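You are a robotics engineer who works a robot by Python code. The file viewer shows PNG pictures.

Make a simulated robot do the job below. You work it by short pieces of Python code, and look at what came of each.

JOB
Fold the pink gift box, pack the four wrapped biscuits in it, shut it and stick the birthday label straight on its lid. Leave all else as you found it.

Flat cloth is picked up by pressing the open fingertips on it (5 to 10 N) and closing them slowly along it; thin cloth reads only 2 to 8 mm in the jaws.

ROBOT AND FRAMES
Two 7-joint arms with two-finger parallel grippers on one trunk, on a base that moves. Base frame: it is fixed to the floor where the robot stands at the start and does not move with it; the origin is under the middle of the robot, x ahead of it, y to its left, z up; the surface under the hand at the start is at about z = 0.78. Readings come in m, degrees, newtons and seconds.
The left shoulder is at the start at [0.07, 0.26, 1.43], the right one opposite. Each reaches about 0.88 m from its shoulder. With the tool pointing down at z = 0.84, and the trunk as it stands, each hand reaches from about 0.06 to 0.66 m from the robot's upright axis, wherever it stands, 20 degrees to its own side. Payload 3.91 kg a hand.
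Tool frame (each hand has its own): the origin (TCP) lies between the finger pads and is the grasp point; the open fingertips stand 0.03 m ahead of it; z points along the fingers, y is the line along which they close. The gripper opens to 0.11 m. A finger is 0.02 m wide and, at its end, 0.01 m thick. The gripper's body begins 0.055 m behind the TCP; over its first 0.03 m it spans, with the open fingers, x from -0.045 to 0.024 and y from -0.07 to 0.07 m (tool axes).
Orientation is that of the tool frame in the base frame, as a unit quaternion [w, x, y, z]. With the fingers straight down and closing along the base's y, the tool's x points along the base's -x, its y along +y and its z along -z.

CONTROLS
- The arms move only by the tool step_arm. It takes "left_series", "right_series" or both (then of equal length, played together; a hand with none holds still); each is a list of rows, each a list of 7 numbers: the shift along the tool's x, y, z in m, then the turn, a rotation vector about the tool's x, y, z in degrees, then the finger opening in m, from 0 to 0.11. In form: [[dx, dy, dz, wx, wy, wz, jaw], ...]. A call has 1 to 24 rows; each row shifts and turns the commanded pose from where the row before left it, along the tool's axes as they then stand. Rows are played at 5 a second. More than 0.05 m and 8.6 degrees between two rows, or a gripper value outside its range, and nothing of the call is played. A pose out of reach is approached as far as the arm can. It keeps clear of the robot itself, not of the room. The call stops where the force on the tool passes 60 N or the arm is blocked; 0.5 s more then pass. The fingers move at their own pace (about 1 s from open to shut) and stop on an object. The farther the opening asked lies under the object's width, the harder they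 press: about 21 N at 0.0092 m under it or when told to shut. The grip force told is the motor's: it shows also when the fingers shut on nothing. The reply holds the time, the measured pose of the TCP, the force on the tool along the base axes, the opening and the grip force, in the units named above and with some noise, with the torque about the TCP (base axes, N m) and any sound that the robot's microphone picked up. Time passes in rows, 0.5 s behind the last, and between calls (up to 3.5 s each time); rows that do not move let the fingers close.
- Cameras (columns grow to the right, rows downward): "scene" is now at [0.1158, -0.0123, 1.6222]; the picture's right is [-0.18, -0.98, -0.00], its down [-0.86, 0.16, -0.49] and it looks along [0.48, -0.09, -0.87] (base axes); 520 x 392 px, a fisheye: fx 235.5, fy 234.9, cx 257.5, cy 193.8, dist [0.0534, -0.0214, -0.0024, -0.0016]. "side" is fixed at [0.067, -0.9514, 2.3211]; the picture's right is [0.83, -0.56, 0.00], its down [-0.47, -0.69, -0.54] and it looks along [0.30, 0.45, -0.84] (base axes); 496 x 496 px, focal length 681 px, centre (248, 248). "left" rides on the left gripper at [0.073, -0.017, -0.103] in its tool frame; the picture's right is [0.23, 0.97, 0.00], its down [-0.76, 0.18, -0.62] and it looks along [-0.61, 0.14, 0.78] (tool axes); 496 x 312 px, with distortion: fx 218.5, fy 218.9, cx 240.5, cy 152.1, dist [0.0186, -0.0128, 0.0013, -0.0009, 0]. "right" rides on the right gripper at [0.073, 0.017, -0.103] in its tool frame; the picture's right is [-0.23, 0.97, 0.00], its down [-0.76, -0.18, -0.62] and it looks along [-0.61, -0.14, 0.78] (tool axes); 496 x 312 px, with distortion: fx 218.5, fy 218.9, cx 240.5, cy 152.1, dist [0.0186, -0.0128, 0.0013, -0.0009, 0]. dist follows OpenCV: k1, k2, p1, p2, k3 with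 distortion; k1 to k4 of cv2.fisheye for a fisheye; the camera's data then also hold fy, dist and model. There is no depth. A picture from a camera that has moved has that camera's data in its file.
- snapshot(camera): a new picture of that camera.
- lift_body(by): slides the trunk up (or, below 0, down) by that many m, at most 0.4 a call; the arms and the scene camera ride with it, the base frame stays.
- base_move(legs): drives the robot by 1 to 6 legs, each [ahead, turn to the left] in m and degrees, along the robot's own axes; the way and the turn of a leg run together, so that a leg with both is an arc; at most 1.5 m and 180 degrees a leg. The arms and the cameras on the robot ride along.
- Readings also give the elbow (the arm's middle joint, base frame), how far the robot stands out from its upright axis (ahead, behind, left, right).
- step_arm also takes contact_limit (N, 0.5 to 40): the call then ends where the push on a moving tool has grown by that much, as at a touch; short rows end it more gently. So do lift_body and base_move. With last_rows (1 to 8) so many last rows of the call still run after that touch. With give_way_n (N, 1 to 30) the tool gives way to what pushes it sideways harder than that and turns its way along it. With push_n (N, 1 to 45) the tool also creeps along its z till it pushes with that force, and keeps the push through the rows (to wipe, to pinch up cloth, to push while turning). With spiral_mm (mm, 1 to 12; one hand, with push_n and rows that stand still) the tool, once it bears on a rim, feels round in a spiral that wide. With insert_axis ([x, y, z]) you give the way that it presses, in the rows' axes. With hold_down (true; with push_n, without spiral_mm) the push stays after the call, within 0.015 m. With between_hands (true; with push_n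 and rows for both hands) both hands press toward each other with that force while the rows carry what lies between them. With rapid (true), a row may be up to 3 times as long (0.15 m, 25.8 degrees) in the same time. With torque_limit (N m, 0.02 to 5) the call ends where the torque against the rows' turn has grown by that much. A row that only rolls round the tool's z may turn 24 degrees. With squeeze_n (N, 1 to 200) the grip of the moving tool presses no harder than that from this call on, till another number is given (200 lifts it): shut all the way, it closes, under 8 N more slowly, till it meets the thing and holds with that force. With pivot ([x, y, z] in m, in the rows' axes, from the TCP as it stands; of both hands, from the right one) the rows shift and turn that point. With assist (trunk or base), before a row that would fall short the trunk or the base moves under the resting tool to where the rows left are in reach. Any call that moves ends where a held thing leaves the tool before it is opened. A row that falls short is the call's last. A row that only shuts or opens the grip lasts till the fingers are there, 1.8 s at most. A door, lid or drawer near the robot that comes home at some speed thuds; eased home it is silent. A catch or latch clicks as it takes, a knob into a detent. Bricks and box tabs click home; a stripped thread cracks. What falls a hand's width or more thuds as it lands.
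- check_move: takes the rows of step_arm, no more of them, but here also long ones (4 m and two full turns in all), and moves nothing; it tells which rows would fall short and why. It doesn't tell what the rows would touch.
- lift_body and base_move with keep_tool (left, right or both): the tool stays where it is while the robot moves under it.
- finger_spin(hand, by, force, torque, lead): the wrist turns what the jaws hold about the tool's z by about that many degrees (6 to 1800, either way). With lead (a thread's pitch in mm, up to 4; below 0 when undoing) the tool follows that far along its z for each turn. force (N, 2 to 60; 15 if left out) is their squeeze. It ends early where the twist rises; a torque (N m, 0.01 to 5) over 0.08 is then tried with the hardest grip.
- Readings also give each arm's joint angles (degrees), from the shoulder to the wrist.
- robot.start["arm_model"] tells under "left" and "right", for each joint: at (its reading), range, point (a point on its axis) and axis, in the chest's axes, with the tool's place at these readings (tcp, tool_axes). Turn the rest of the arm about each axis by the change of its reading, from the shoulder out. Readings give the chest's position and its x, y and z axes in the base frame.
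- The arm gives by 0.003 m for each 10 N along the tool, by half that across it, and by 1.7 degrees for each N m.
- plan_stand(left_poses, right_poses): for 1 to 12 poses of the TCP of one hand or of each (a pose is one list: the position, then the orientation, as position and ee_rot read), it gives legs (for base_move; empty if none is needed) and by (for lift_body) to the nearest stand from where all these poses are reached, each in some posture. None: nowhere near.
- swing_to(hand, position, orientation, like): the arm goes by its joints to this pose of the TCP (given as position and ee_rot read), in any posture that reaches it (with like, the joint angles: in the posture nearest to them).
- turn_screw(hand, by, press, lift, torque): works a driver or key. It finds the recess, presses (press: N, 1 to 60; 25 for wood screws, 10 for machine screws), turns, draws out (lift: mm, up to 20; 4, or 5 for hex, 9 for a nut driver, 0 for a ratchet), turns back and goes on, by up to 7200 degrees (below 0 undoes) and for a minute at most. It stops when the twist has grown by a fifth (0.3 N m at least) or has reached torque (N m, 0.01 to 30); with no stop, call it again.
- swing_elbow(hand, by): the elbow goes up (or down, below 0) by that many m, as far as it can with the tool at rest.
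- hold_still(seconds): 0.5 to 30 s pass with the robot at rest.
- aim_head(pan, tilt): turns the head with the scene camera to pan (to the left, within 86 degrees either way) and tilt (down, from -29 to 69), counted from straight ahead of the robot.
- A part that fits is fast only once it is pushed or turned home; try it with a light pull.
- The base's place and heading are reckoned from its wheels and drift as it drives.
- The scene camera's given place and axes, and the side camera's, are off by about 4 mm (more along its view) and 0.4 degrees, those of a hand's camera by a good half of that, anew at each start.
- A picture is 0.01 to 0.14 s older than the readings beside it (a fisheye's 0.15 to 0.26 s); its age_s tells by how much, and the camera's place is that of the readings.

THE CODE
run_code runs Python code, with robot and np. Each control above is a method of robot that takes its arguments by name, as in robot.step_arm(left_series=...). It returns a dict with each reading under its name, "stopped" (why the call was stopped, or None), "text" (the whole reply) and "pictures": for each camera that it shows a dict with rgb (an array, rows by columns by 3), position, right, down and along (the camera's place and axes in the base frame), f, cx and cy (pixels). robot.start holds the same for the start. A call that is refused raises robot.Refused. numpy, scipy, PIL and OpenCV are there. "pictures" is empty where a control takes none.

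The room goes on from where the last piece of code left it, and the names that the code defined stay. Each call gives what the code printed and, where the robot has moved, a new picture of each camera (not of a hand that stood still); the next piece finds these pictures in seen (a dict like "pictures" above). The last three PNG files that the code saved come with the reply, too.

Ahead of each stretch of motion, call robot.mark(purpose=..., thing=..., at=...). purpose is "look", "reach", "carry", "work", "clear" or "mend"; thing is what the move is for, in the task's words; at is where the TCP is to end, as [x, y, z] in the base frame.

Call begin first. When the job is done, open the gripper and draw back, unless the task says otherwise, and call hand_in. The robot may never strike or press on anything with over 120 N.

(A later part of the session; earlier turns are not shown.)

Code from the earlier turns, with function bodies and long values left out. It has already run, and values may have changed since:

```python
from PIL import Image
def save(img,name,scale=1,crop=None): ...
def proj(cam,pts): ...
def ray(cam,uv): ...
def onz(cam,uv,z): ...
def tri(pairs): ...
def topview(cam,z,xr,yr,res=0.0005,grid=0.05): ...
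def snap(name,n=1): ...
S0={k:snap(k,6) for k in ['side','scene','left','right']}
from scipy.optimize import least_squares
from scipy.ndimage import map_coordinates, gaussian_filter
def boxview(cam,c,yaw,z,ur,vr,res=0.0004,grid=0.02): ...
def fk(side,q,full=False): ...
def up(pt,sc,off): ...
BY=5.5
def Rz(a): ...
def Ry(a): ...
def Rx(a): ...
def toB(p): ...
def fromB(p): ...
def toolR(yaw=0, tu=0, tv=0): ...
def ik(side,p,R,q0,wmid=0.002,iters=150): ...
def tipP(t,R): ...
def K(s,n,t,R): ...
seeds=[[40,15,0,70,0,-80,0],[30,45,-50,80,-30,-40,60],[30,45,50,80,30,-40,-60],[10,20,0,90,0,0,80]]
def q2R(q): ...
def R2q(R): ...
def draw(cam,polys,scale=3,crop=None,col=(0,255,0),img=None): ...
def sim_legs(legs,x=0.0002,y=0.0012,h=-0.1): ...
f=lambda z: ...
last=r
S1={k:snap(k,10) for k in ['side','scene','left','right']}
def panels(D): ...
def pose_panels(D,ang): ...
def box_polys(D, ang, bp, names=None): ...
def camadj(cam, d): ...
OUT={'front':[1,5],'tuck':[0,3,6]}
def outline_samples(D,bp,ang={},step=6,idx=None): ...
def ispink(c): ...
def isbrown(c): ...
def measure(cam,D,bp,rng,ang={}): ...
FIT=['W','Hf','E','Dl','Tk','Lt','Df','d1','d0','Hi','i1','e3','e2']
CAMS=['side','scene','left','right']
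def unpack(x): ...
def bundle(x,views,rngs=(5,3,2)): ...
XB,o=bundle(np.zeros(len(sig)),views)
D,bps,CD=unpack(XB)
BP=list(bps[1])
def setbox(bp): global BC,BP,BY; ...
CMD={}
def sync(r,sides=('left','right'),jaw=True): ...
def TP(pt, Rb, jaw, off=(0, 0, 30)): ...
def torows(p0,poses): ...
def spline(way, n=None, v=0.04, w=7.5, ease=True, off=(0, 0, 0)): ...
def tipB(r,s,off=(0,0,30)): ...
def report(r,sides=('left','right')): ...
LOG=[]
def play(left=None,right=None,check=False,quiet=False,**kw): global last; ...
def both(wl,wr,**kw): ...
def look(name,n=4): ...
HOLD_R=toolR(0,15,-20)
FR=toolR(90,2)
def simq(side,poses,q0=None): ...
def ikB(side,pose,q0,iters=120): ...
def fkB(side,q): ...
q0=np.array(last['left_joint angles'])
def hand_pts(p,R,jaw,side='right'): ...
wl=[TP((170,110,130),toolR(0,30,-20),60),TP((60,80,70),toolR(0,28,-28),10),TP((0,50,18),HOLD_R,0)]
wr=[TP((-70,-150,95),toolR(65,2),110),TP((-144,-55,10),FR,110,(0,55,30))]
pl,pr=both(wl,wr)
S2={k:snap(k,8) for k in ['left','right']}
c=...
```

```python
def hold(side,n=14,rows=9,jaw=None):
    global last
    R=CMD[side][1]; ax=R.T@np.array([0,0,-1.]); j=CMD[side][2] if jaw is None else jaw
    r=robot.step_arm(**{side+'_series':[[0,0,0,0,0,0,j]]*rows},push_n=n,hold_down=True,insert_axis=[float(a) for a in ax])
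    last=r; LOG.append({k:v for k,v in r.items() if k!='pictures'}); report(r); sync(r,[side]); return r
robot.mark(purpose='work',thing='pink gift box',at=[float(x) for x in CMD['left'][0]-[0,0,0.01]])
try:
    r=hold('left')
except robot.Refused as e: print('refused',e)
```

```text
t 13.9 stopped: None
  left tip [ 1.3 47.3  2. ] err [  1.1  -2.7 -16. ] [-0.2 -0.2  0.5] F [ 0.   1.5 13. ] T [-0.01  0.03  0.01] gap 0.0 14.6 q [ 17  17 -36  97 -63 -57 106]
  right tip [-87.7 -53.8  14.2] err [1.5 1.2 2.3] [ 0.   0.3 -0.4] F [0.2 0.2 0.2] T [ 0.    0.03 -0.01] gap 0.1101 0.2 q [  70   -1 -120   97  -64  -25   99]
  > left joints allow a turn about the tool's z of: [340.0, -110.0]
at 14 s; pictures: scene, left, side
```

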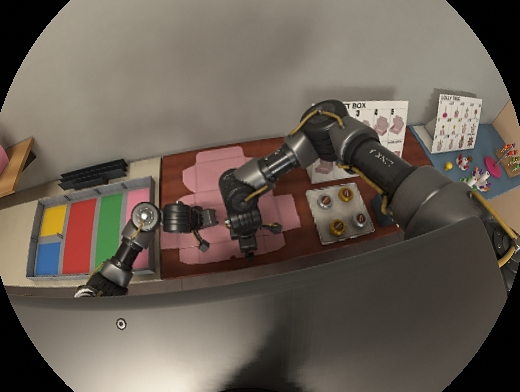

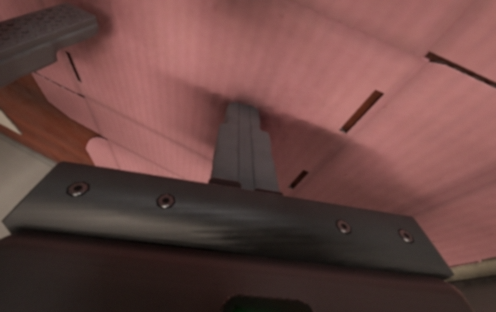

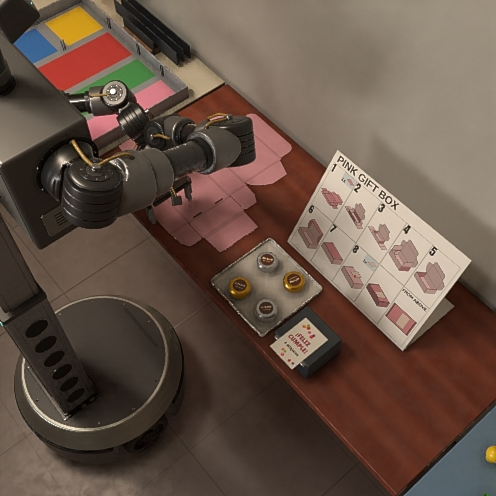

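```python
sync(last,['right'])
NP=(0,55,30)
p0=tipB(last,'right',NP); print(p0)
zs=list(p0[2]-np.cumsum([4,5,2.5]+[0.7]*12))
path=[TP((-143+min(1,(i+1)/3)*3.5,p0[1],z),FR,110,NP) for i,z in enumerate(zs)]
robot.mark(purpose='reach',thing='front wall of the pink gift box',at=[float(x) for x in path[-5][0]])
r=play(right=path,contact_limit=2.5); print(tipB(r,'right',NP))
```

```text
[-142.6730101   -53.379498     12.57748626]
t 16.4 stopped: stopped in row 10 (right hand): the force on the tool changed by as much as was asked; the commanded pose now lies on the row's line, as far along as the tool got
  left tip [ 1.4 47.2  2. ] err [ 0.   0.  -0.1] [-0.1 -0.2 -0.1] F [ 0.2  1.7 15.4] T [-0.02  0.04  0.01] gap 0.0 15.0 q [ 17  17 -36  97 -62 -57 106]
  right tip [-85.  -53.4  -0.8] err [-0.7 -0.   4.6] [-0.  -0.4  0.1] F [-0.5  0.2  0.6] T [0.03 0.01 0.02] gap 0.1101 0.0 q [  69   -1 -121   95  -62  -26   96]
  > right joints allow a turn about the tool's z of: [80.0, -280.0]
  > stopped in row 10 (right hand): the force on the tool changed by as much as was asked; the commanded pose now lies on the row's line, as far along as the tool got
[-139.966204    -53.48710001   -3.03130344]
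at 16 s; pictures: scene, right, side
```

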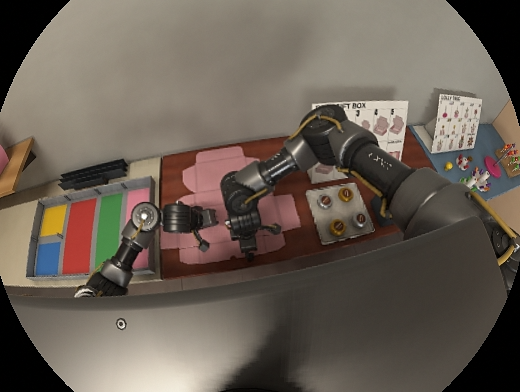

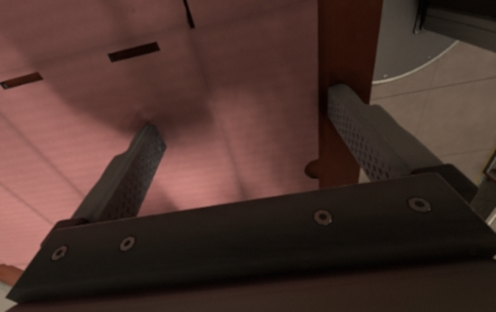

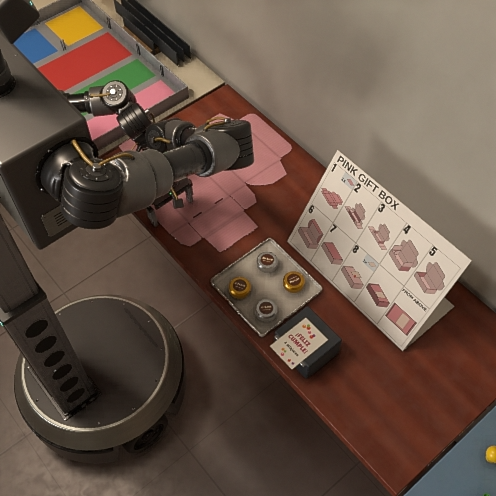

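```python
ZT=0.780; BP[2]=0.7815; setbox(BP)
def resync(side,r=None):
    r=r or last; CMD[side]=(np.array(r[side+'_position']),CMD[side][1],CMD[side][2])
def shiftB(side,steps,jaw=None):
    p,R,j=CMD[side]; out=[]
    for d in steps:
        p=p+Rz(BY)@(np.array(d,float)/1000); out.append((p,R,j if jaw is None else jaw/1000))
    return out
resync('right')
path=shiftB('right',[(1.5,0,0),(1.5,0,0)]+[(0.5,0,0)]*16)
robot.mark(purpose='work',thing='front wall of the pink gift box',at=[float(x) for x in path[8][0]])
r=play(right=path,contact_limit=5); print(tipB(r,'right',NP))
```

```text
t 20.7 stopped: stopped in row 18 (right hand): the force on the tool changed by as much as was asked; the commanded pose now lies on the row's line, as far along as the tool got
  left tip [ 1.7 47.2  5.5] err [ 0.3 -0.  -0.1] [-0.1 -0.2 -0.1] F [ 0.9  2.6 13.1] T [-0.03  0.01  0.03] gap 0.0 14.7 q [ 17  17 -36  97 -62 -57 106]
  right tip [-75.7 -56.1   3.8] err [-1.5 -2.5  1.1] [-0.3  0.1  0.2] F [-0.9 -0.7  0. ] T [0.   0.   0.02] gap 0.1101 0.0 q [  69   -1 -120   93  -62  -25   95]
  > right joints allow a turn about the tool's z of: [90.0, -280.0]
  > stopped in row 18 (right hand): the force on the tool changed by as much as was asked; the commanded pose now lies on the row's line, as far along as the tool got
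[-130.70178905  -56.30325079    1.96102761]
at 21 s; pictures: scene, right, side
```

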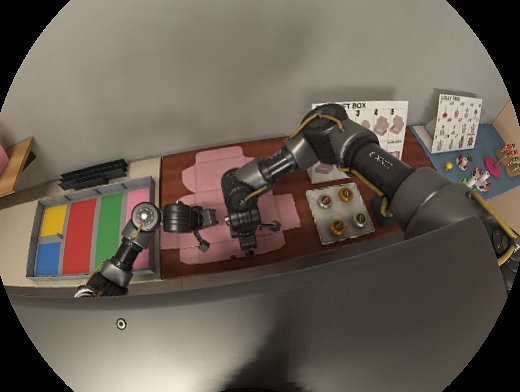

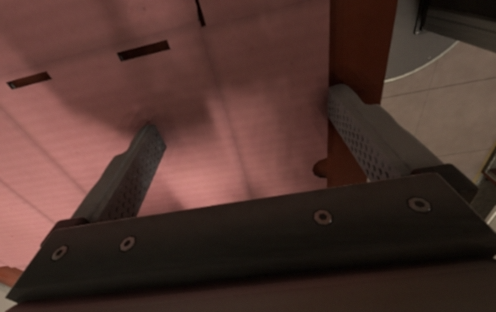

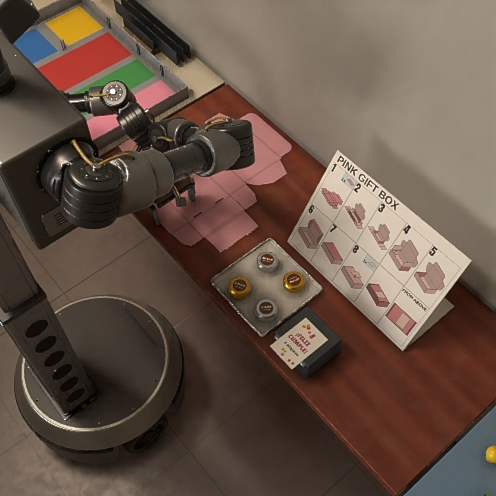

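```python
c=look('right',8)
g=lambda im,gam=0.6:(255*(im/255.)**gam).astype(np.uint8)
c['rgb']=g(c['rgb'])
p=np.array(last['right_position']);R=q2R(last['right_ee_rot'])
pad=np.array([[0.01,0.055,0.0],[0.01,0.055,0.03],[-0.01,0.055,0.03],[-0.01,0.055,0.0]])@R.T+p
Image.fromarray(draw(c,list(box_polys(D,{},BP).values())+[pad],3,(0,0,496,260))).save('o.png')
save(c['rgb'],'z.png',12,(290,60,390,160))
print(np.round(toB(c['position'])*1000,1), np.round(toB(p+R@np.array([0.073,0.017,-0.103]))*1000,1))
print(last['chest position'],[l['chest position'] for l in LOG],[l['robot x, y, heading'] for l in LOG])
```

```text
[ -96.1 -125.2  130.1] [ -96.9 -128.6  136.5]
[0.1555, 0.0794, 1.3391] [[0.1578, 0.0827, 1.3398], [0.1558, 0.0795, 1.3391], [0.1554, 0.0795, 1.3391], [0.1555, 0.0794, 1.3391]] [[0.1588, 0.0829, 6.2], [0.1589, 0.0829, 6.2], [0.1589, 0.0829, 6.2], [0.1589, 0.083, 6.2]]
at 21 s; pictures: o.png, z.png
```

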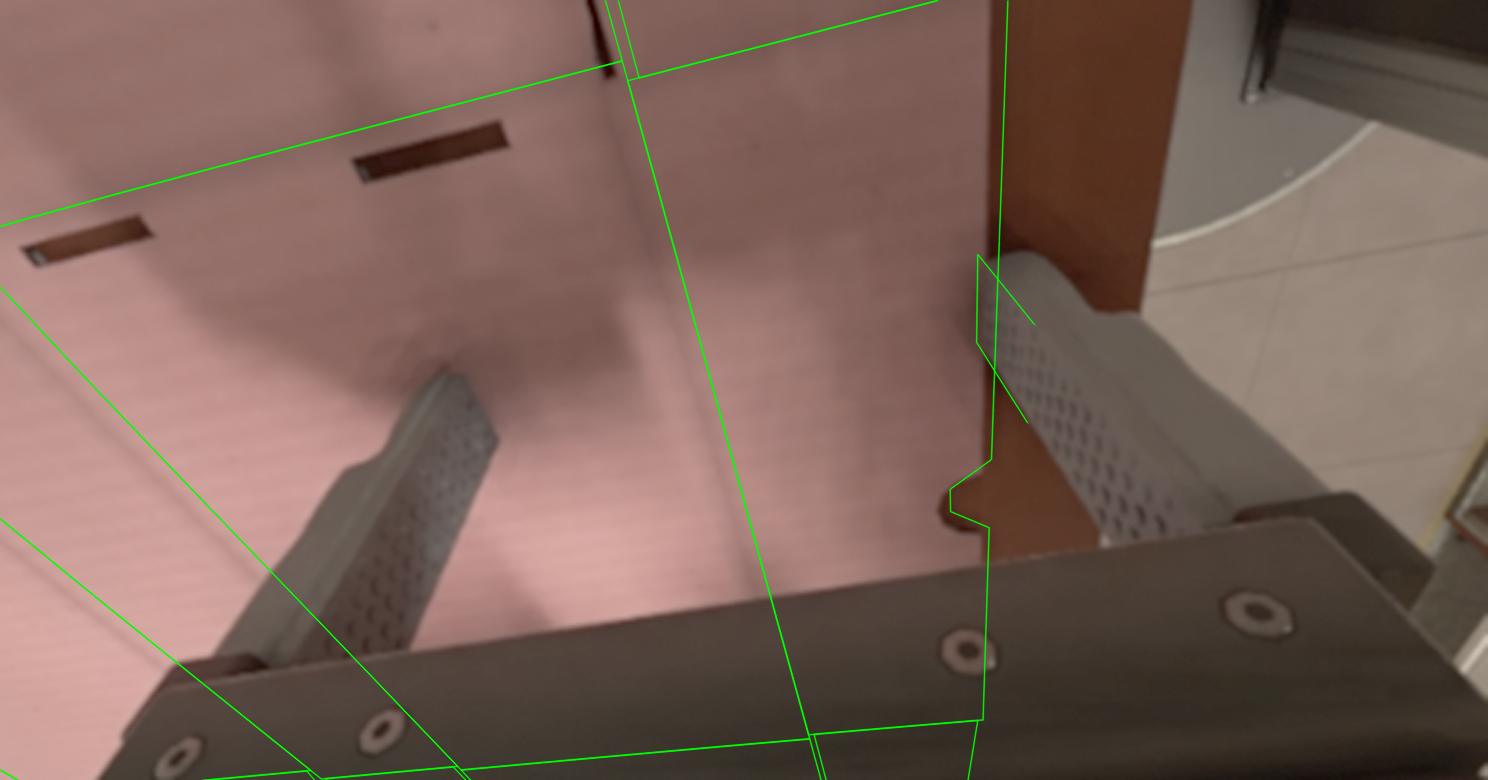

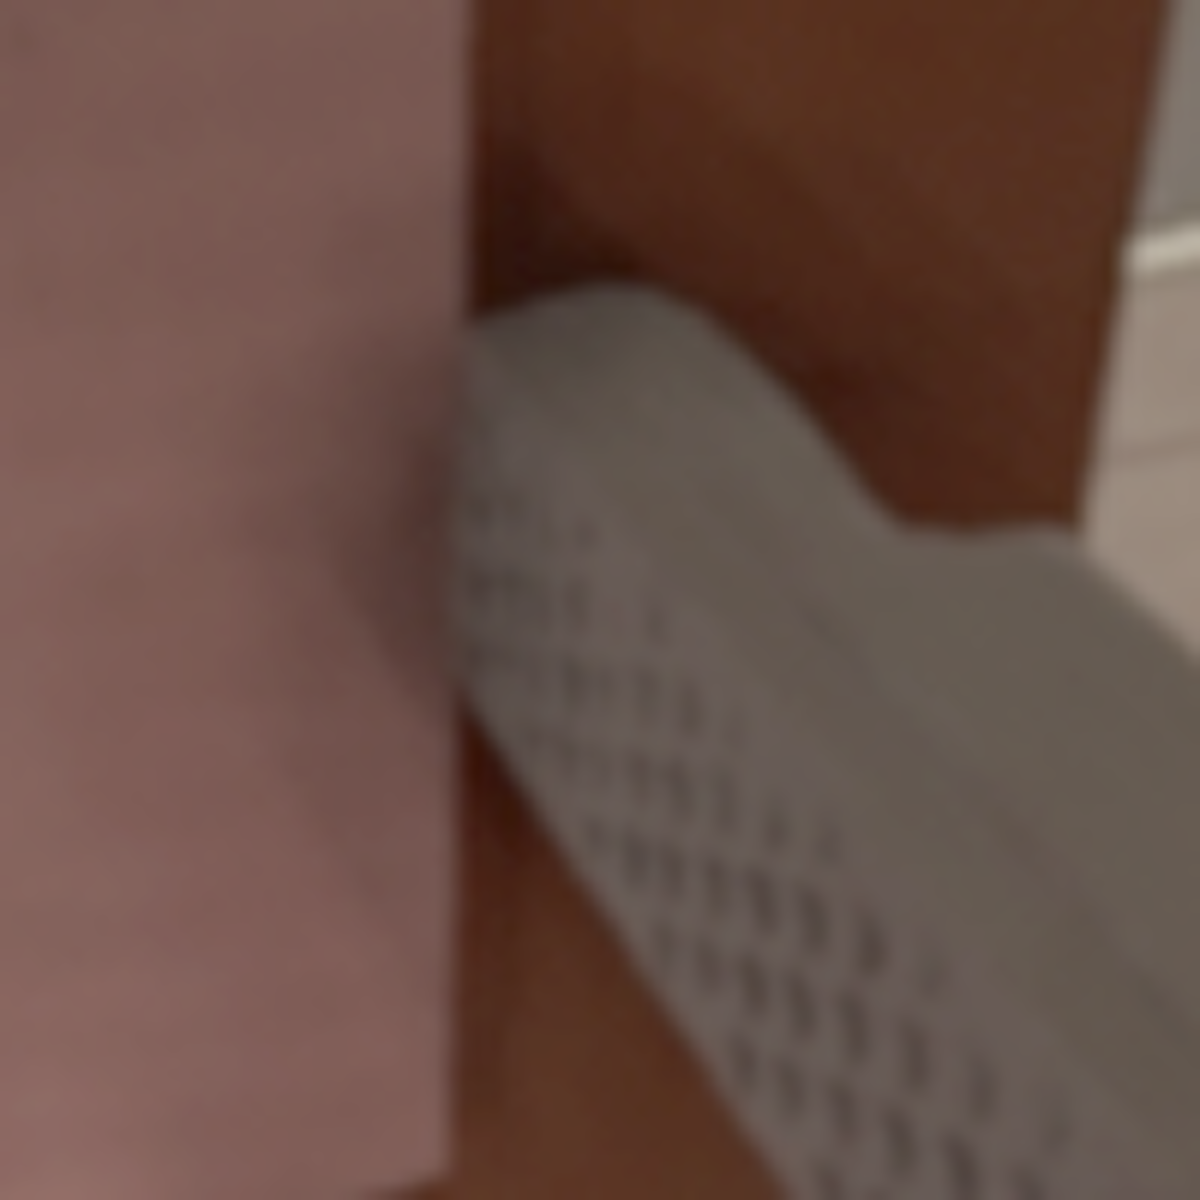

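```python
_panels0=panels
def panels(D):
    P=_panels0(D)
    for n,sv in (('L',1),('R',-1)):
        for w,su in (('f',-1),('b',1)):
            P['slot'+w+n]=('base',(0,0),(1,0,0),[(su*D['s0'],sv*(D['sv']-2.2)),(su*D['s1'],sv*(D['sv']-2.2)),(su*D['s1'],sv*(D['sv']+2.2)),(su*D['s0'],sv*(D['sv']+2.2))])
    return P
for n in 'LR':
    for w in 'fb': OUT['slot'+w+n]=[0,1,2,3]
def outline_samples(D,bp,ang={},step=5,idx=None,out=None):
    out=out or OUT
    polys=box_polys(D,ang,bp)
    if idx is None:
        idx=[]
        for n,es in out.items():
            for e in es:
                Ln=np.linalg.norm(polys[n][e+1]-polys[n][e])*1000
                if Ln<10: idx+=[(n,e,0.5)]*2; continue
                k=max(1,int((Ln-6)/step))
                for t in (np.arange(k)+0.5)/k: idx.append((n,e,(3+t*(Ln-6))/Ln))
    P=np.array([polys[n][e]*(1-t)+polys[n][e+1]*t for n,e,t in idx])
    T=np.array([polys[n][e+1]-polys[n][e] for n,e,t in idx]);T/=np.linalg.norm(T,axis=1,keepdims=True)
    C=np.array([polys[n][:-1].mean(0) for n,e,t in idx])
    sl=np.array([n.startswith('slot') for n,e,t in idx]); C[sl]=2*P[sl]-C[sl]
    return P,T,C,idx
def ispink(c): return (c[...,0]>1.22*c[...,1])&(c[...,0]<1.9*c[...,1])&(c[...,2]>0.82*c[...,1])&(c[...,0]>45)
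def measure(cam,D,bp,rng,ang={},out=None):
    P,T,C,idx=outline_samples(D,bp,ang,out=out)
    uv=proj(cam,P); t=proj(cam,P+T*1e-3)-uv; t/=np.linalg.norm(t,axis=1,keepdims=True)+1e-12; n=np.c_[t[:,1],-t[:,0]]
    inn=proj(cam,P+(C-P)*0.05)-uv; n*=-np.sign((inn*n).sum(1))[:,None]
    im=cam['rgb'].astype(float); H,W=im.shape[:2]; ss=np.arange(-rng-3,rng+3.01,0.25); res=[]
    rel=P-cam['position']; front=(rel@cam['along'])>0.5*np.linalg.norm(rel,axis=1)
    for i in range(len(P)):
        if not front[i]: continue
        pts=uv[i]+ss[:,None]*n[i]
        if pts.min()<1 or pts[:,0].max()>W-2 or pts[:,1].max()>H-2: continue
        col=np.stack([map_coordinates(im[...,k],[pts[:,1],pts[:,0]],order=1) for k in range(3)],1)
        g=col[:,1]+col[:,2]; d=-np.gradient(gaussian_filter(g,2)); j=12+np.argmax(d[12:-12])
        a,b=col[j-11],col[j+11]
        if ispink(a) and b[0]>1.45*b[1] and b[2]<0.95*b[1]+2 and g[j+11]<0.65*g[j-11]:
            lev=(g[j-11]+g[j+11])/2; seg=g[j-11:j+12]; k=np.argmax(seg<lev)
            s=ss[j-11+k-1]+0.25*(seg[k-1]-lev)/(seg[k-1]-seg[k]+1e-9)
            res.append((idx[i],uv[i]+s*n[i],n[i]))
    return res
def robust(r,s=0.6): r=r/s; return np.sign(r)*np.sqrt(2*(np.sqrt(1+r*r*4)-1)/4)
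def fitpose(cams,bp,ang={},out=None,zsig=3,rngs=(8,5,3),free=()):
    x=np.zeros(4+len(free)); sg=np.r_[10,10,zsig,3,[15]*len(free)]
    mk=lambda x:([bp[0]+x[0]/1000,bp[1]+x[1]/1000,bp[2]+x[2]/1000,bp[3]+x[3]],{**ang,**{k:ang.get(k,0)+x[4+i] for i,k in enumerate(free)}})
    for rng in rngs:
        b,a=mk(x); M=[measure(c,D,b,rng if c.get('model')=='radial' else rng/2,a,out) for c in cams]
        def res(x):
            b,a=mk(x); r=[x/sg]
            for c,m in zip(cams,M):
                if m: r.append(robust(((proj(c,outline_samples(D,b,a,idx=[q[0] for q in m])[0])-np.array([q[1] for q in m]))*np.array([q[2] for q in m])).sum(1)))
            return np.concatenate(r)
        o=least_squares(res,x); x=o.x
    b,a=mk(x); print('fit',np.round(b,4),{k:round(a[k],1) for k in free},[len(m) for m in M],'rms %.2f'%(0.6*np.sqrt(np.mean(o.fun**2))),'sd',np.round(np.sqrt(np.diag(np.linalg.inv(o.jac.T@o.jac))),2))
    return b,a
S3={k:snap(k,8) for k in ['left','right','side','scene']}
b2,_=fitpose([camadj(S2['right'],CD['right'])],BP)
b3,_=fitpose([camadj(S3['right'],CD['right'])],BP)
fitpose([camadj(S2['left'],CD['left'])],BP);fitpose([camadj(S3['left'],CD['left'])],BP)
fitpose([camadj(S1['side'],CD['side'])],bps[0],zsig=0.01);fitpose([camadj(S3['side'],CD['side'])],bps[0],zsig=0.01)
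```

```text
fit [0.5924 0.1554 0.7857 5.5099] {} [48] rms 0.20 sd [0.13 0.09 0.28 0.08]
fit [0.5947 0.1551 0.7848 5.8884] {} [40] rms 0.20 sd [0.15 0.08 0.2  0.09]
fit [0.5899 0.1562 0.7867 5.6009] {} [59] rms 0.32 sd [0.22 0.11 0.16 0.09]
fit [0.5904 0.1571 0.7863 5.8954] {} [50] rms 0.28 sd [0.23 0.12 0.17 0.09]
fit [0.5955 0.1528 0.7858 5.4088] {} [146] rms 0.12 sd [0.21 0.34 0.01 0.07]
fit [0.5966 0.1529 0.7858 5.7816] {} [146] rms 0.14 sd [0.23 0.33 0.01 0.09]
at 21 s; pictures: none, as the robot has not moved
```

```python
FC={'right':[((10,55.05,30),(1156,112)),((-10,55.05,30),(1156,224)),((10,-55.05,30),(460,257)),((-10,-55.05,30),(508,348))],
    'left':[((10,-55.15,30),(461,105)),((-10,-55.15,30),(460,205)),((10,55.15,30),(1135,252)),((-10,55.15,30),(1089,335))]}
views=[(S0['side'],'side',0),(S0['scene'],'scene',0),(S0['left'],'left',0),(S0['right'],'right',0),(S1['side'],'side',0),(S1['scene'],'scene',1),(S1['left'],'left',1),(S1['right'],'right',1),(S2['left'],'left',1),(S2['right'],'right',1)]
sig=np.r_[[0.5]+[1.5]*(len(FIT)-1),[20,20,2,20,20,2,6],[4,4,12,.4,.4,.4]*2,[2.5,2.5,9,.3,.3,.3]*2]
def fingres(cd):
    r=[]
    for s in FC:
        p=np.array(robot.start[s+'_position']);R=q2R(robot.start[s+'_ee_rot'])
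        for pt,px in FC[s]: r+=list((proj(camadj(S0[s],cd[s]),p+R@np.array(pt)/1000)-up(px,4,(40,60)))/0.35)
    return np.array(r)
def bundle(x,views,rngs=(3,2)):
    for rng in rngs:
        D,bps,cd=unpack(x); M=[measure(camadj(c,cd[k]),D,bps[f],rng*(2 if k in('left','right') else 1)) for c,k,f in views]
        def res(x):
            D,bps,cd=unpack(x); r=[]
            for (c,k,f),m in zip(views,M):
                if not m: continue
                P=outline_samples(D,bps[f],idx=[a[0] for a in m])[0]
                r.append(((proj(camadj(c,cd[k]),P)-np.array([a[1] for a in m]))*np.array([a[2] for a in m])).sum(1))
            return np.r_[robust(np.concatenate(r)),fingres(cd),x/sig]
        o=least_squares(res,x,x_scale=sig); x=o.x
        print(rng,[len(m) for m in M],np.sqrt(np.mean(o.fun[:-len(x)]**2))*0.6)
    return x,o
XB,o=bundle(XB,views)
D,bps,CD=unpack(XB); print({k:round(float(D[k]),1) for k in FIT}); print(np.round(bps,4))
for k in CAMS: print(k,np.round(CD[k]*np.array([1e3]*3+[1]*3),2))
print(np.round(fingres(CD)*0.35,1))
b2,_=fitpose([camadj(S2['right'],CD['right'])],bps[1])
b3,_=fitpose([camadj(S3['right'],CD['right'])],bps[1])
fitpose([camadj(S2['left'],CD['left'])],bps[1]);fitpose([camadj(S3['left'],CD['left'])],bps[1])
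```

```text
3 [210, 127, 141, 62, 146, 215, 67, 42, 55, 52] 0.33154394351813954
2 [208, 127, 142, 63, 146, 216, 67, 42, 58, 52] 0.31278436188733905
{'W': 71.9, 'Hf': 62.9, 'E': 177.7, 'Dl': 138.5, 'Tk': 57.5, 'Lt': 97.6, 'Df': 155.9, 'd1': 248.7, 'd0': 267.6, 'Hi': 60.6, 'i1': 66.2, 'e3': 116.2, 'e2': 129.5}
[[0.5955 0.1543 0.7806 5.4189]
 [0.5921 0.156  0.7806 5.5649]]
side [ 1.76  2.54  9.89 -0.03 -0.12  0.14]
scene [ 2.55 -0.31  1.47 -0.12  0.35  0.47]
left [ 0.14 -0.45  4.87  0.26  0.3  -0.04]
right [-0.75 -3.99 10.36  0.17  0.42 -0.02]
[-0.3 -0.4 -1.   1.   0.6 -0.3  1.5  0.7  0.1 -1.4  0.5  2.6 -0.8 -1.9
 -1.7  0.7]
fit [0.5919 0.1563 0.7796 5.5816] {} [48] rms 0.19 sd [0.13 0.09 0.3  0.08]
fit [0.5943 0.1559 0.7792 5.9585] {} [40] rms 0.21 sd [0.15 0.08 0.24 0.09]
fit [0.593  0.1555 0.7808 5.5742] {} [58] rms 0.18 sd [0.22 0.11 0.15 0.09]
fit [0.5937 0.1564 0.7803 5.8737] {} [48] rms 0.18 sd [0.24 0.11 0.16 0.09]
at 21 s; pictures: none, as the robot has not moved
```

```python
BP=[0.594,0.1561,0.7820,5.92]; setbox(BP)
resync('right'); p0=tipB(last,'right',NP); print(p0)
R0=CMD['right'][1]
def at(side,pt,off,R=None,jaw=None):
    R=CMD[side][1] if R is None else Rz(BY)@R
    return (fromB(np.array(pt,float)/1000)-R@(np.array(off,float)/1000),R,CMD[side][2] if jaw is None else jaw/1000)
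# the measured hand leans 0.4 deg from the commanded one: work with shifts
pts=[(-1.5,-0.6),(-1.6,-2.2),(-0.6,-2.4),(0.6,-2.4),(1.3,-2.0)]
for z in [1.5,3.5,6,9,12,15,18,21]:
    th=np.arcsin(z/63); pts.append((63*(1-np.cos(th))+np.interp(np.degrees(th),[0,8,20],[1.4,2.5,3.3]),z-1.7))
path=[(CMD['right'][0]+Rz(BY)@np.array([a,0,b])/1000,R0,0.11) for a,b in pts]
robot.mark(purpose='work',thing='front wall of the pink gift box',at=[float(x) for x in path[-1][0]])
r=play(right=path+[path[-1]]*2); print(tipB(r,'right',NP))
```

```text
[-133.52814907  -56.75906824    1.96102761]
t 23.8 stopped: None
  left tip [ 0.2 45.8  5.3] err [ 1.1 -0.3 -0.3] [-0.1 -0.2  0. ] F [ 1.5 -0.3 13.3] T [-0.05 -0.   -0.02] gap 0.0 14.6 q [ 17  17 -36  97 -62 -57 106]
  right tip [-70.8 -55.4  20.7] err [ 0.9  1.4 -2.4] [-0.3  0.1  0.2] F [0.3 0.2 0.3] T [0.01 0.01 0.02] gap 0.1101 0.1 q [  71   -1 -119   96  -64  -23   96]
  > right joints allow a turn about the tool's z of: [80.0, -280.0]
[-125.74177338  -55.35466319   18.86102761]
at 24 s; pictures: scene, right, side
```

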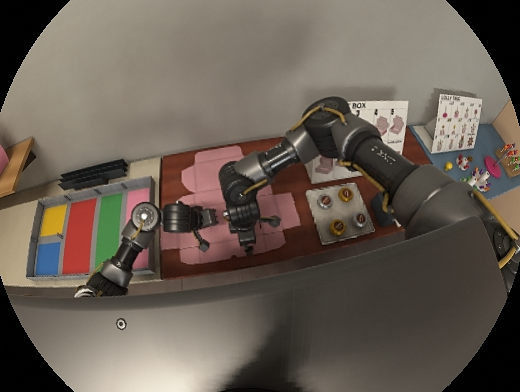

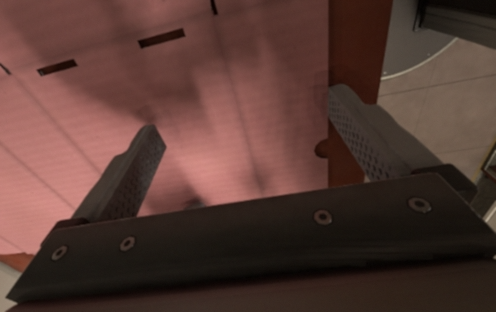

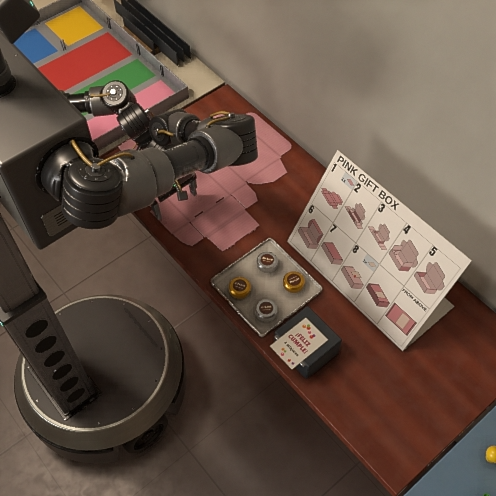

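```python
S4={k:look(k,6) for k in ['left','right','side','scene']}
b4,a4=fitpose([S4['right']],BP,free=['front'],zsig=1.5)
fitpose([S4['left']],BP,zsig=1.5)
fitpose([camadj(S3['side'],CD['side'])],bps[0],zsig=0.01);fitpose([S4['side']],bps[0],zsig=0.01,free=['front'])
c=dict(S4['right']);c['rgb']=g(c['rgb'])
Image.fromarray(draw(c,list(box_polys(D,a4,b4).values()),3,(0,0,496,260))).save('o.png')
save(S4['side']['rgb'],'z.png',7,(130,140,280,260))
for l in LOG: print(l['t'],l['right_joint angles'],l['right_position'],l['right_ee_rot'])
```

```text
fit [0.5957 0.1562 0.7791 6.5948] {'front': np.float64(0.3)} [48] rms 0.30 sd [0.39 0.13 0.56 0.08 1.81]
fit [0.596  0.1559 0.7801 6.6128] {} [46] rms 0.30 sd [0.24 0.13 0.19 0.08]
fit [0.5966 0.1546 0.7806 5.7461] {} [147] rms 0.20 sd [0.24 0.33 0.01 0.09]
fit [0.598  0.1545 0.7806 6.4424] {'front': np.float64(0.8)} [141] rms 0.16 sd [0.27 0.35 0.01 0.09 1.05]
12.0 [70.1, -1.3, -119.8, 97.3, -63.6, -25.0, 99.3] [0.5085, 0.093, 0.8274] [-0.01, 0.739, -0.673, 0.011]
13.9 [70.1, -1.2, -119.8, 97.3, -63.5, -25.0, 99.3] [0.5087, 0.0925, 0.8277] [-0.011, 0.738, -0.674, 0.01]
16.4 [68.7, -1.4, -120.6, 94.6, -62.0, -25.8, 96.4] [0.511, 0.0931, 0.8127] [-0.015, 0.741, -0.671, 0.014]
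20.7 [68.9, -1.0, -120.3, 93.4, -61.7, -24.6, 94.8] [0.5207, 0.0915, 0.8138] [-0.011, 0.742, -0.67, 0.013]
23.8 [71.0, -0.6, -118.6, 95.5, -63.8, -23.4, 96.3] [0.5283, 0.0937, 0.8307] [-0.011, 0.742, -0.67, 0.013]
at 24 s; pictures: o.png, z.png
```

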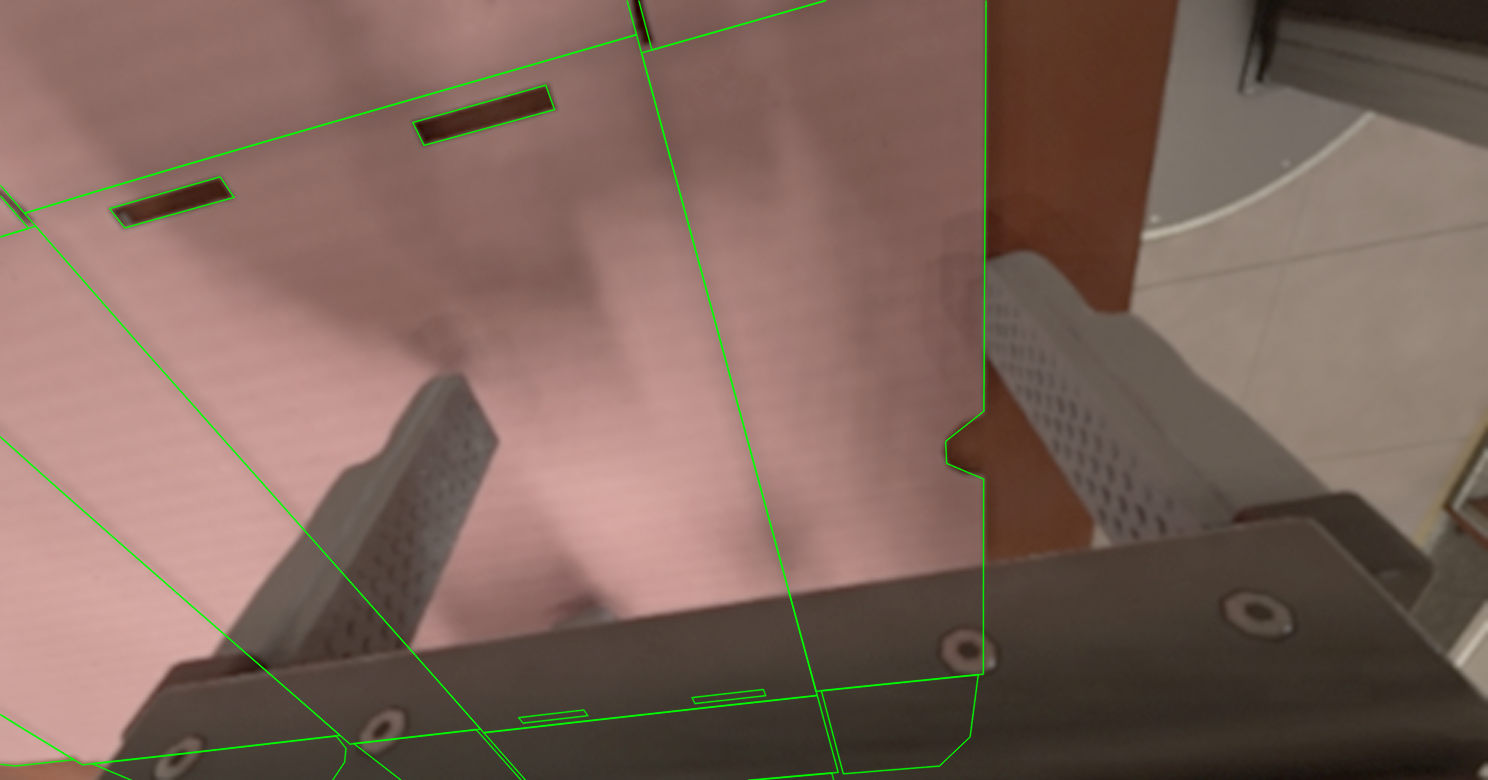

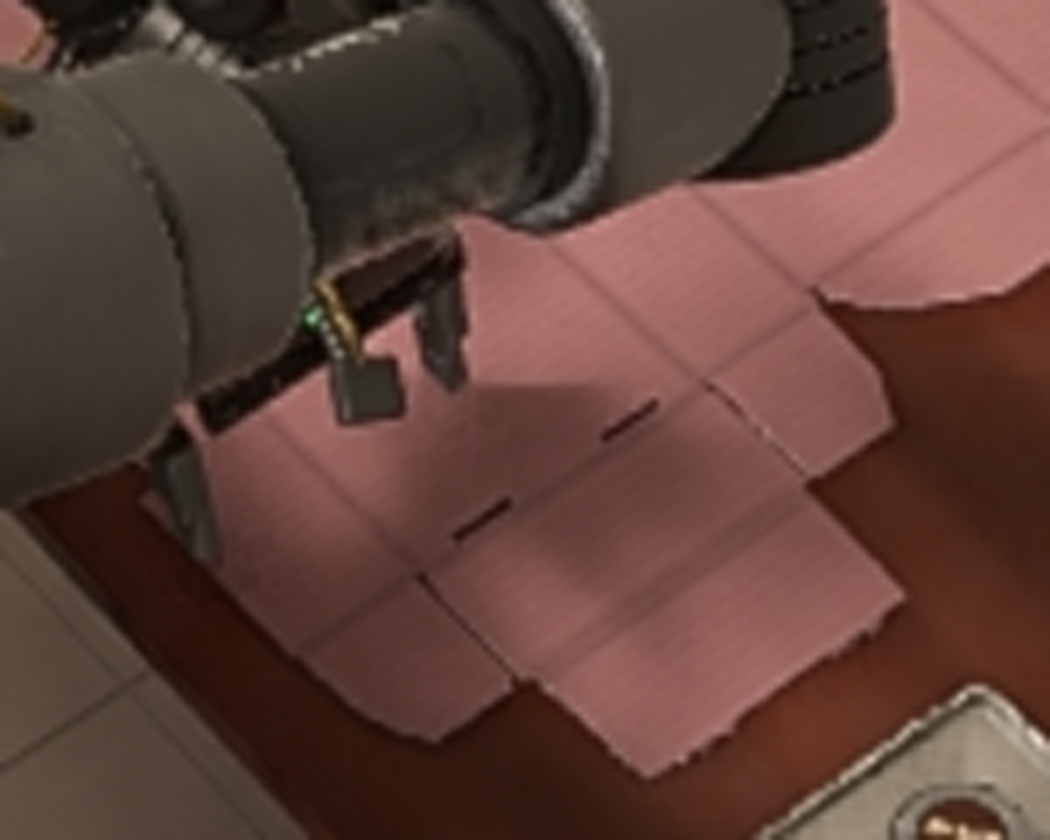

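```python
BP=[0.5959,0.1560,0.7820,6.6]; setbox(BP)
# table front edge in the box frame, from the right camera
ed=onz(S4['right'],[up((1178,5),3,(0,0)),up((1131,305),3,(0,0)),up((1093,545),3,(0,0))],0.780); print(np.round(toB(ed)*1000,1),np.round(ed,4))
keys=[]
def K2(s,n,t,R,off=(0,0,30)): keys.append((s,n,np.array(t)/1000-R@np.array(off)/1000,R))
Rf=Rz(-12)@toolR(0,0,70)
K2('right','flap',(195,-125,50),Rf);K2('right','flap90',(72,-125,125),Ry(-90)@Rf);K2('right','flap100',(30,-125,115),Ry(-100)@Rf)
K2('right','earb',(85,-160,20),toolR(90,0,45));K2('right','earb2',(25,-95,20),toolR(0,0,45))
K2('right','front0',(-120,-55,-20),toolR(90,45),(0,55,30));K2('right','front1',(-46,-55,37),toolR(90,45),(0,55,30))
for nm,y in (('A',90),('B',-90)):
    K2('right','sb0'+nm,(-52,-225,0),toolR(y,90));K2('right','sb90'+nm,(-52,-170,70),Rx(-90)@toolR(y,90));K2('right','sb170'+nm,(-52,-70,85),Rx(-170)@toolR(y,90))
K2('right','in',(0,-80,10),toolR());K2('right','b2',(147,-417,5),toolR(0,20));K2('right','b1',(39,-435,5),toolR(0));K2('right','label',(-20,-583,80),toolR(90,90))
K2('left','hold',(0,46,0),HOLD_R);K2('left','saw',(-66,46,0),HOLD_R);K2('left','in',(0,80,10),toolR())
for (ru,rv,h) in [(-0.37,-0.015,1.34),(-0.40,-0.015,1.34)]:
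    ch=np.array([ru,rv,h-0.78]); print(ru,rv,h)
    for s,n,p,R in keys:
        sol=[ik(s,p-ch,R,q0,iters=90) for q0 in seeds+[[-20,20,-40,90,30,20,100]]]
        sol=sorted([r for r in sol if r[1]<1e-3],key=lambda r:-r[2])
        print('  %s %-7s'%(s[0],n),'none' if not sol else '%3.0f %s'%(sol[0][2],np.round(sol[0][0]).astype(int)))
```

```text
[[-168.1  -94.5    0. ]
 [-167.8  -35.3    0. ]
 [-167.4   46.2    0. ]] [[0.4398 0.0428 0.78  ]
 [0.4333 0.1017 0.78  ]
 [0.4243 0.1826 0.78  ]]
-0.37 -0.015 1.34
  r flap     38 [ 38  26 -56  51 -46  33 103]
  r flap90   62 [ 19  39 -70  81  12  49  43]
  r flap100  61 [ 16  39 -74  79  18  54  34]
  r earb     42 [ 43  40 -78  83 -42   9  27]
  r earb2    33 [ 28  35 -59  94 -51  -9 116]
  r front0   20 [ -26   -3  -55  107   63  -28 -109]
  r front1   13 [ -19  -10  -50  114   68  -37 -126]
  r sb0A     33 [-26  10 -38  77  48  35 -68]
  r sb90A     7 [ -21   16  -62   92   67   19 -165]
  r sb170A   23 [-28   0 -51  90  50  27 100]
  r sb0B     31 [-29   8 -30  79  39  37 107]
  r sb90B    33 [-30  10 -43  95  47  26   8]
  r sb170B   24 [-26   1 -54  89  55  26 -78]
  r in       11 [   4    1  -39  101   14 -104   26]
  r b2       33 [ 29  49 -49  87 -51 -38  94]
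  r b1       20 [ 47  56 -79  92 -64 -23 118]
  r label    40 [-26  18  41  75 -38  36 -80]
  l hold     28 [ 11  21 -45 107 -56 -61 110]
  l saw      29 [ -5  18 -37 115 -46 -68  91]
  l in       10 [   3    2  -35  104   14 -105   22]
-0.4 -0.015 1.34
  r flap     36 [ 45  21 -63  38 -46  40 102]
  r flap90   60 [ 22  37 -70  76  11  50  45]
  r flap100  59 [ 19  37 -74  75  18  56  37]
  r earb     41 [ 47  37 -80  77 -43  12  27]
  r earb2    32 [ 31  33 -60  88 -52  -6 115]
  r front0   20 [ -22   -3  -54  106   63  -31 -109]
  r front1   14 [  42   15 -100  114  -31 -101   41]
  r sb0A     34 [-23  11 -38  76  48  32 -68]
  r sb90A     8 [ -17   16  -62   91   67   16 -164]
  r sb170A   22 [-24  -1 -50  90  50  24 100]
  r sb0B     31 [-26   8 -30  78  37  35 106]
  r sb90B    33 [-25  12 -47  94  51  22   9]
  r sb170B   24 [-22   1 -54  89  55  23 -78]
  r in       11 [   7   -1  -36   96   14 -104   22]
  r b2       33 [ 33  46 -50  80 -51 -37  92]
  r b1       20 [ 50  53 -81  86 -64 -21 116]
  r label    42 [-23  19  39  75 -36  34 -79]
  l hold     27 [ 16  20 -46 102 -57 -58 111]
  l saw      32 [  5  21 -44 111 -52 -65 105]
  l in       11 [   6    0  -33   99   14 -104   19]
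at 24 s; pictures: none, as the robot has not moved
```

```python
resync('right'); sync(last,['left'])
Rf=Rz(-12)@toolR(0,0,70)
# present box frame: the flap will come to u-126, the hand rides 70 mm back with the base
hov=TP((195-126+70-14,-139-70,85),Rf,70)
wr=[TP((-40,-120,75),toolR(62,0,12),100),TP((70,-190,100),Rz(-5)@toolR(22,0,48),80),hov]
pr=spline([CMD['right']]+wr); play(right=pr,check=True)
for q,e,m in simq('right',pr)[::3]: print(np.round(q),round(e,4),round(m))
print('lowest',[int(toB(hand_pts(*p))[:,2].min()*1000) for p in pr])
drag=spline([CMD['left'],(CMD['left'][0]+Rz(BY)@np.array([-0.126,-0.014,0]),CMD['left'][1],0)],v=0.014)
play(left=drag,check=True)
```

```text
17 rows: every row is in reach
[  70.    3. -114.   97.  -66.  -25.   97.] 0.0 18
[  70.   20. -105.  107.  -63.  -23.  106.] 0.0 21
[ 65.  35. -94. 104. -54. -13. 103.] 0.0 30
[ 57.  42. -83.  93. -47.   4. 102.] 0.0 37
[ 49.  42. -73.  78. -42.  21. 107.] 0.0 42
[ 43.  36. -64.  59. -42.  38. 110.] 0.0 42
lowest [26, 43, 57, 65, 67, 67, 67, 66, 65, 64, 63, 62, 59, 54, 48, 44, 42]
10 rows: every row is in reach
at 24 s; pictures: scene, side
```

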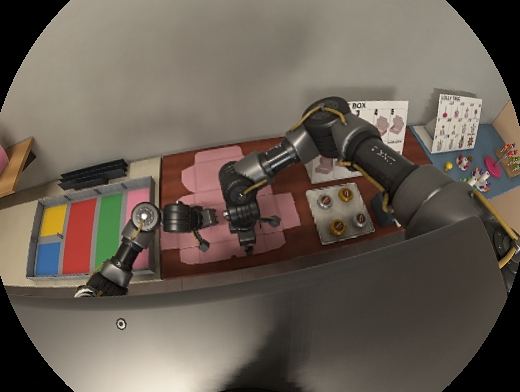

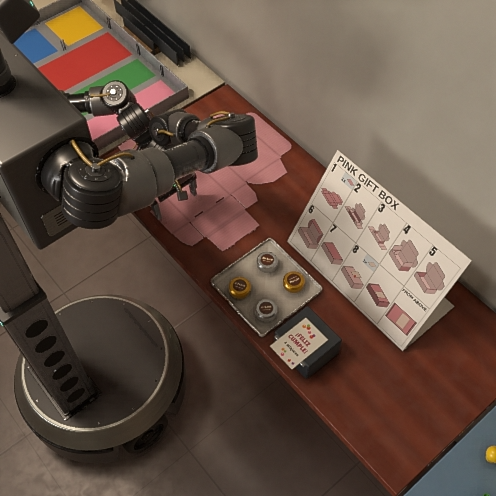

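```python
robot.mark(purpose='reach',thing='lid flap of the pink gift box',at=[float(x) for x in pr[-1][0]])
r=play(right=pr)
if not r['stopped']:
    robot.mark(purpose='work',thing='pink gift box',at=[float(x) for x in drag[-1][0]])
    ax=[float(a) for a in CMD['left'][1].T@np.array([0,0,-1.])]
    r=play(left=drag,push_n=9,insert_axis=ax); sync(r,['left'])
```

```text
t 28.8 stopped: None
  left tip [-1.2 46.   5.3] err [-0.  -0.1  0. ] [ 0.  -0.  -0.1] F [ 1.1  2.  13.9] T [-0.04 -0.03  0.04] gap 0.0 14.2 q [ 17  17 -36  97 -62 -57 106]
  right tip [ 124.7 -205.9   85.4] err [-0.2  3.1  0.4] [-0.1 -0.3  0.4] F [ 0.5 -0.8 -0.5] T [0.   0.01 0.  ] gap 0.0698 0.1 q [ 48  38 -82  61 -22  44 125]
  > right joints allow a turn about the tool's z of: [100.0, -350.0]
t 31.2 stopped: None
  left tip [-127.7   33.7    6.9] err [-0.6  1.7  1.6] [ 0.  -0.  -0.2] F [ 3.3 -0.3  7.9] T [-0.02 -0.08  0.01] gap 0.0 14.5 q [  1  21 -42 114 -51 -67 103]
  right tip [ 125.6 -206.6   85.8] err [0.7 2.3 0.8] [-0.1 -0.3  0.4] F [0.6 0.5 0. ] T [-0.   -0.01  0.02] gap 0.0698 0.0 q [ 48  38 -82  61 -22  44 125]
  > left joints allow a turn about the tool's z of: [340.0, -120.0]
at 31 s; pictures: scene, right, left, side
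```

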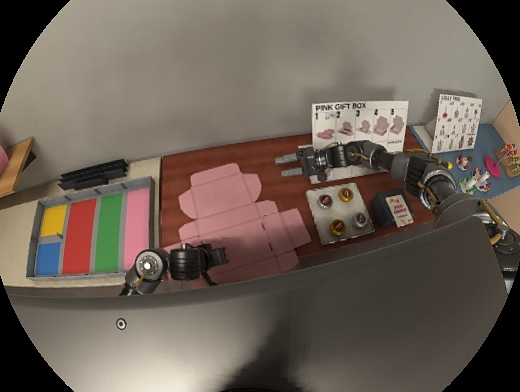

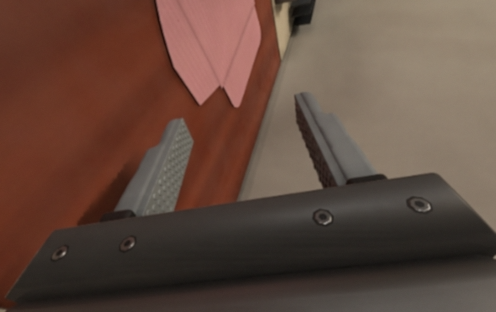

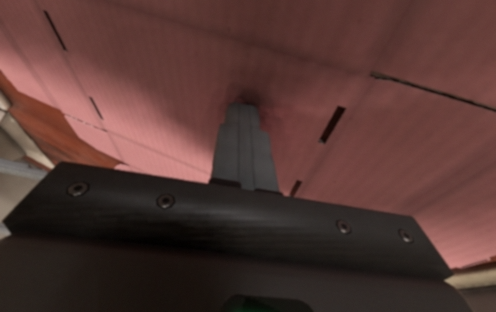

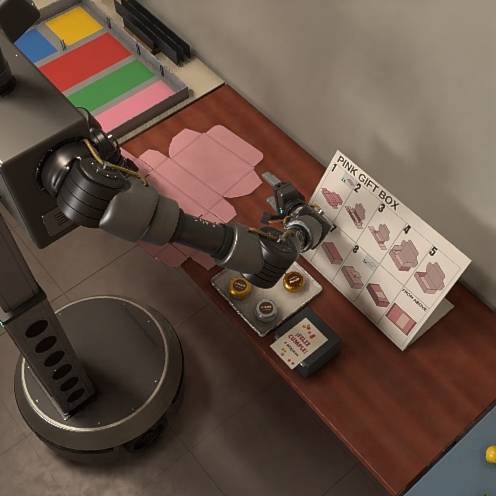

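```python
S5={k:look(k,6) for k in ['left','right','side','scene']}
Image.fromarray(topview(S5['scene'],0.781,(0.3,0.9),(-0.2,0.45),0.0006)).save('a.png')
Image.fromarray(topview(S5['side'],0.781,(0.3,0.9),(-0.2,0.45),0.0006)).save('b.png')
Image.fromarray(g(topview(S5['left'],0.781,(0.3,0.9),(-0.2,0.45),0.0006))).save('c.png')
```

```text
at 31 s; pictures: a.png, b.png, c.png
```

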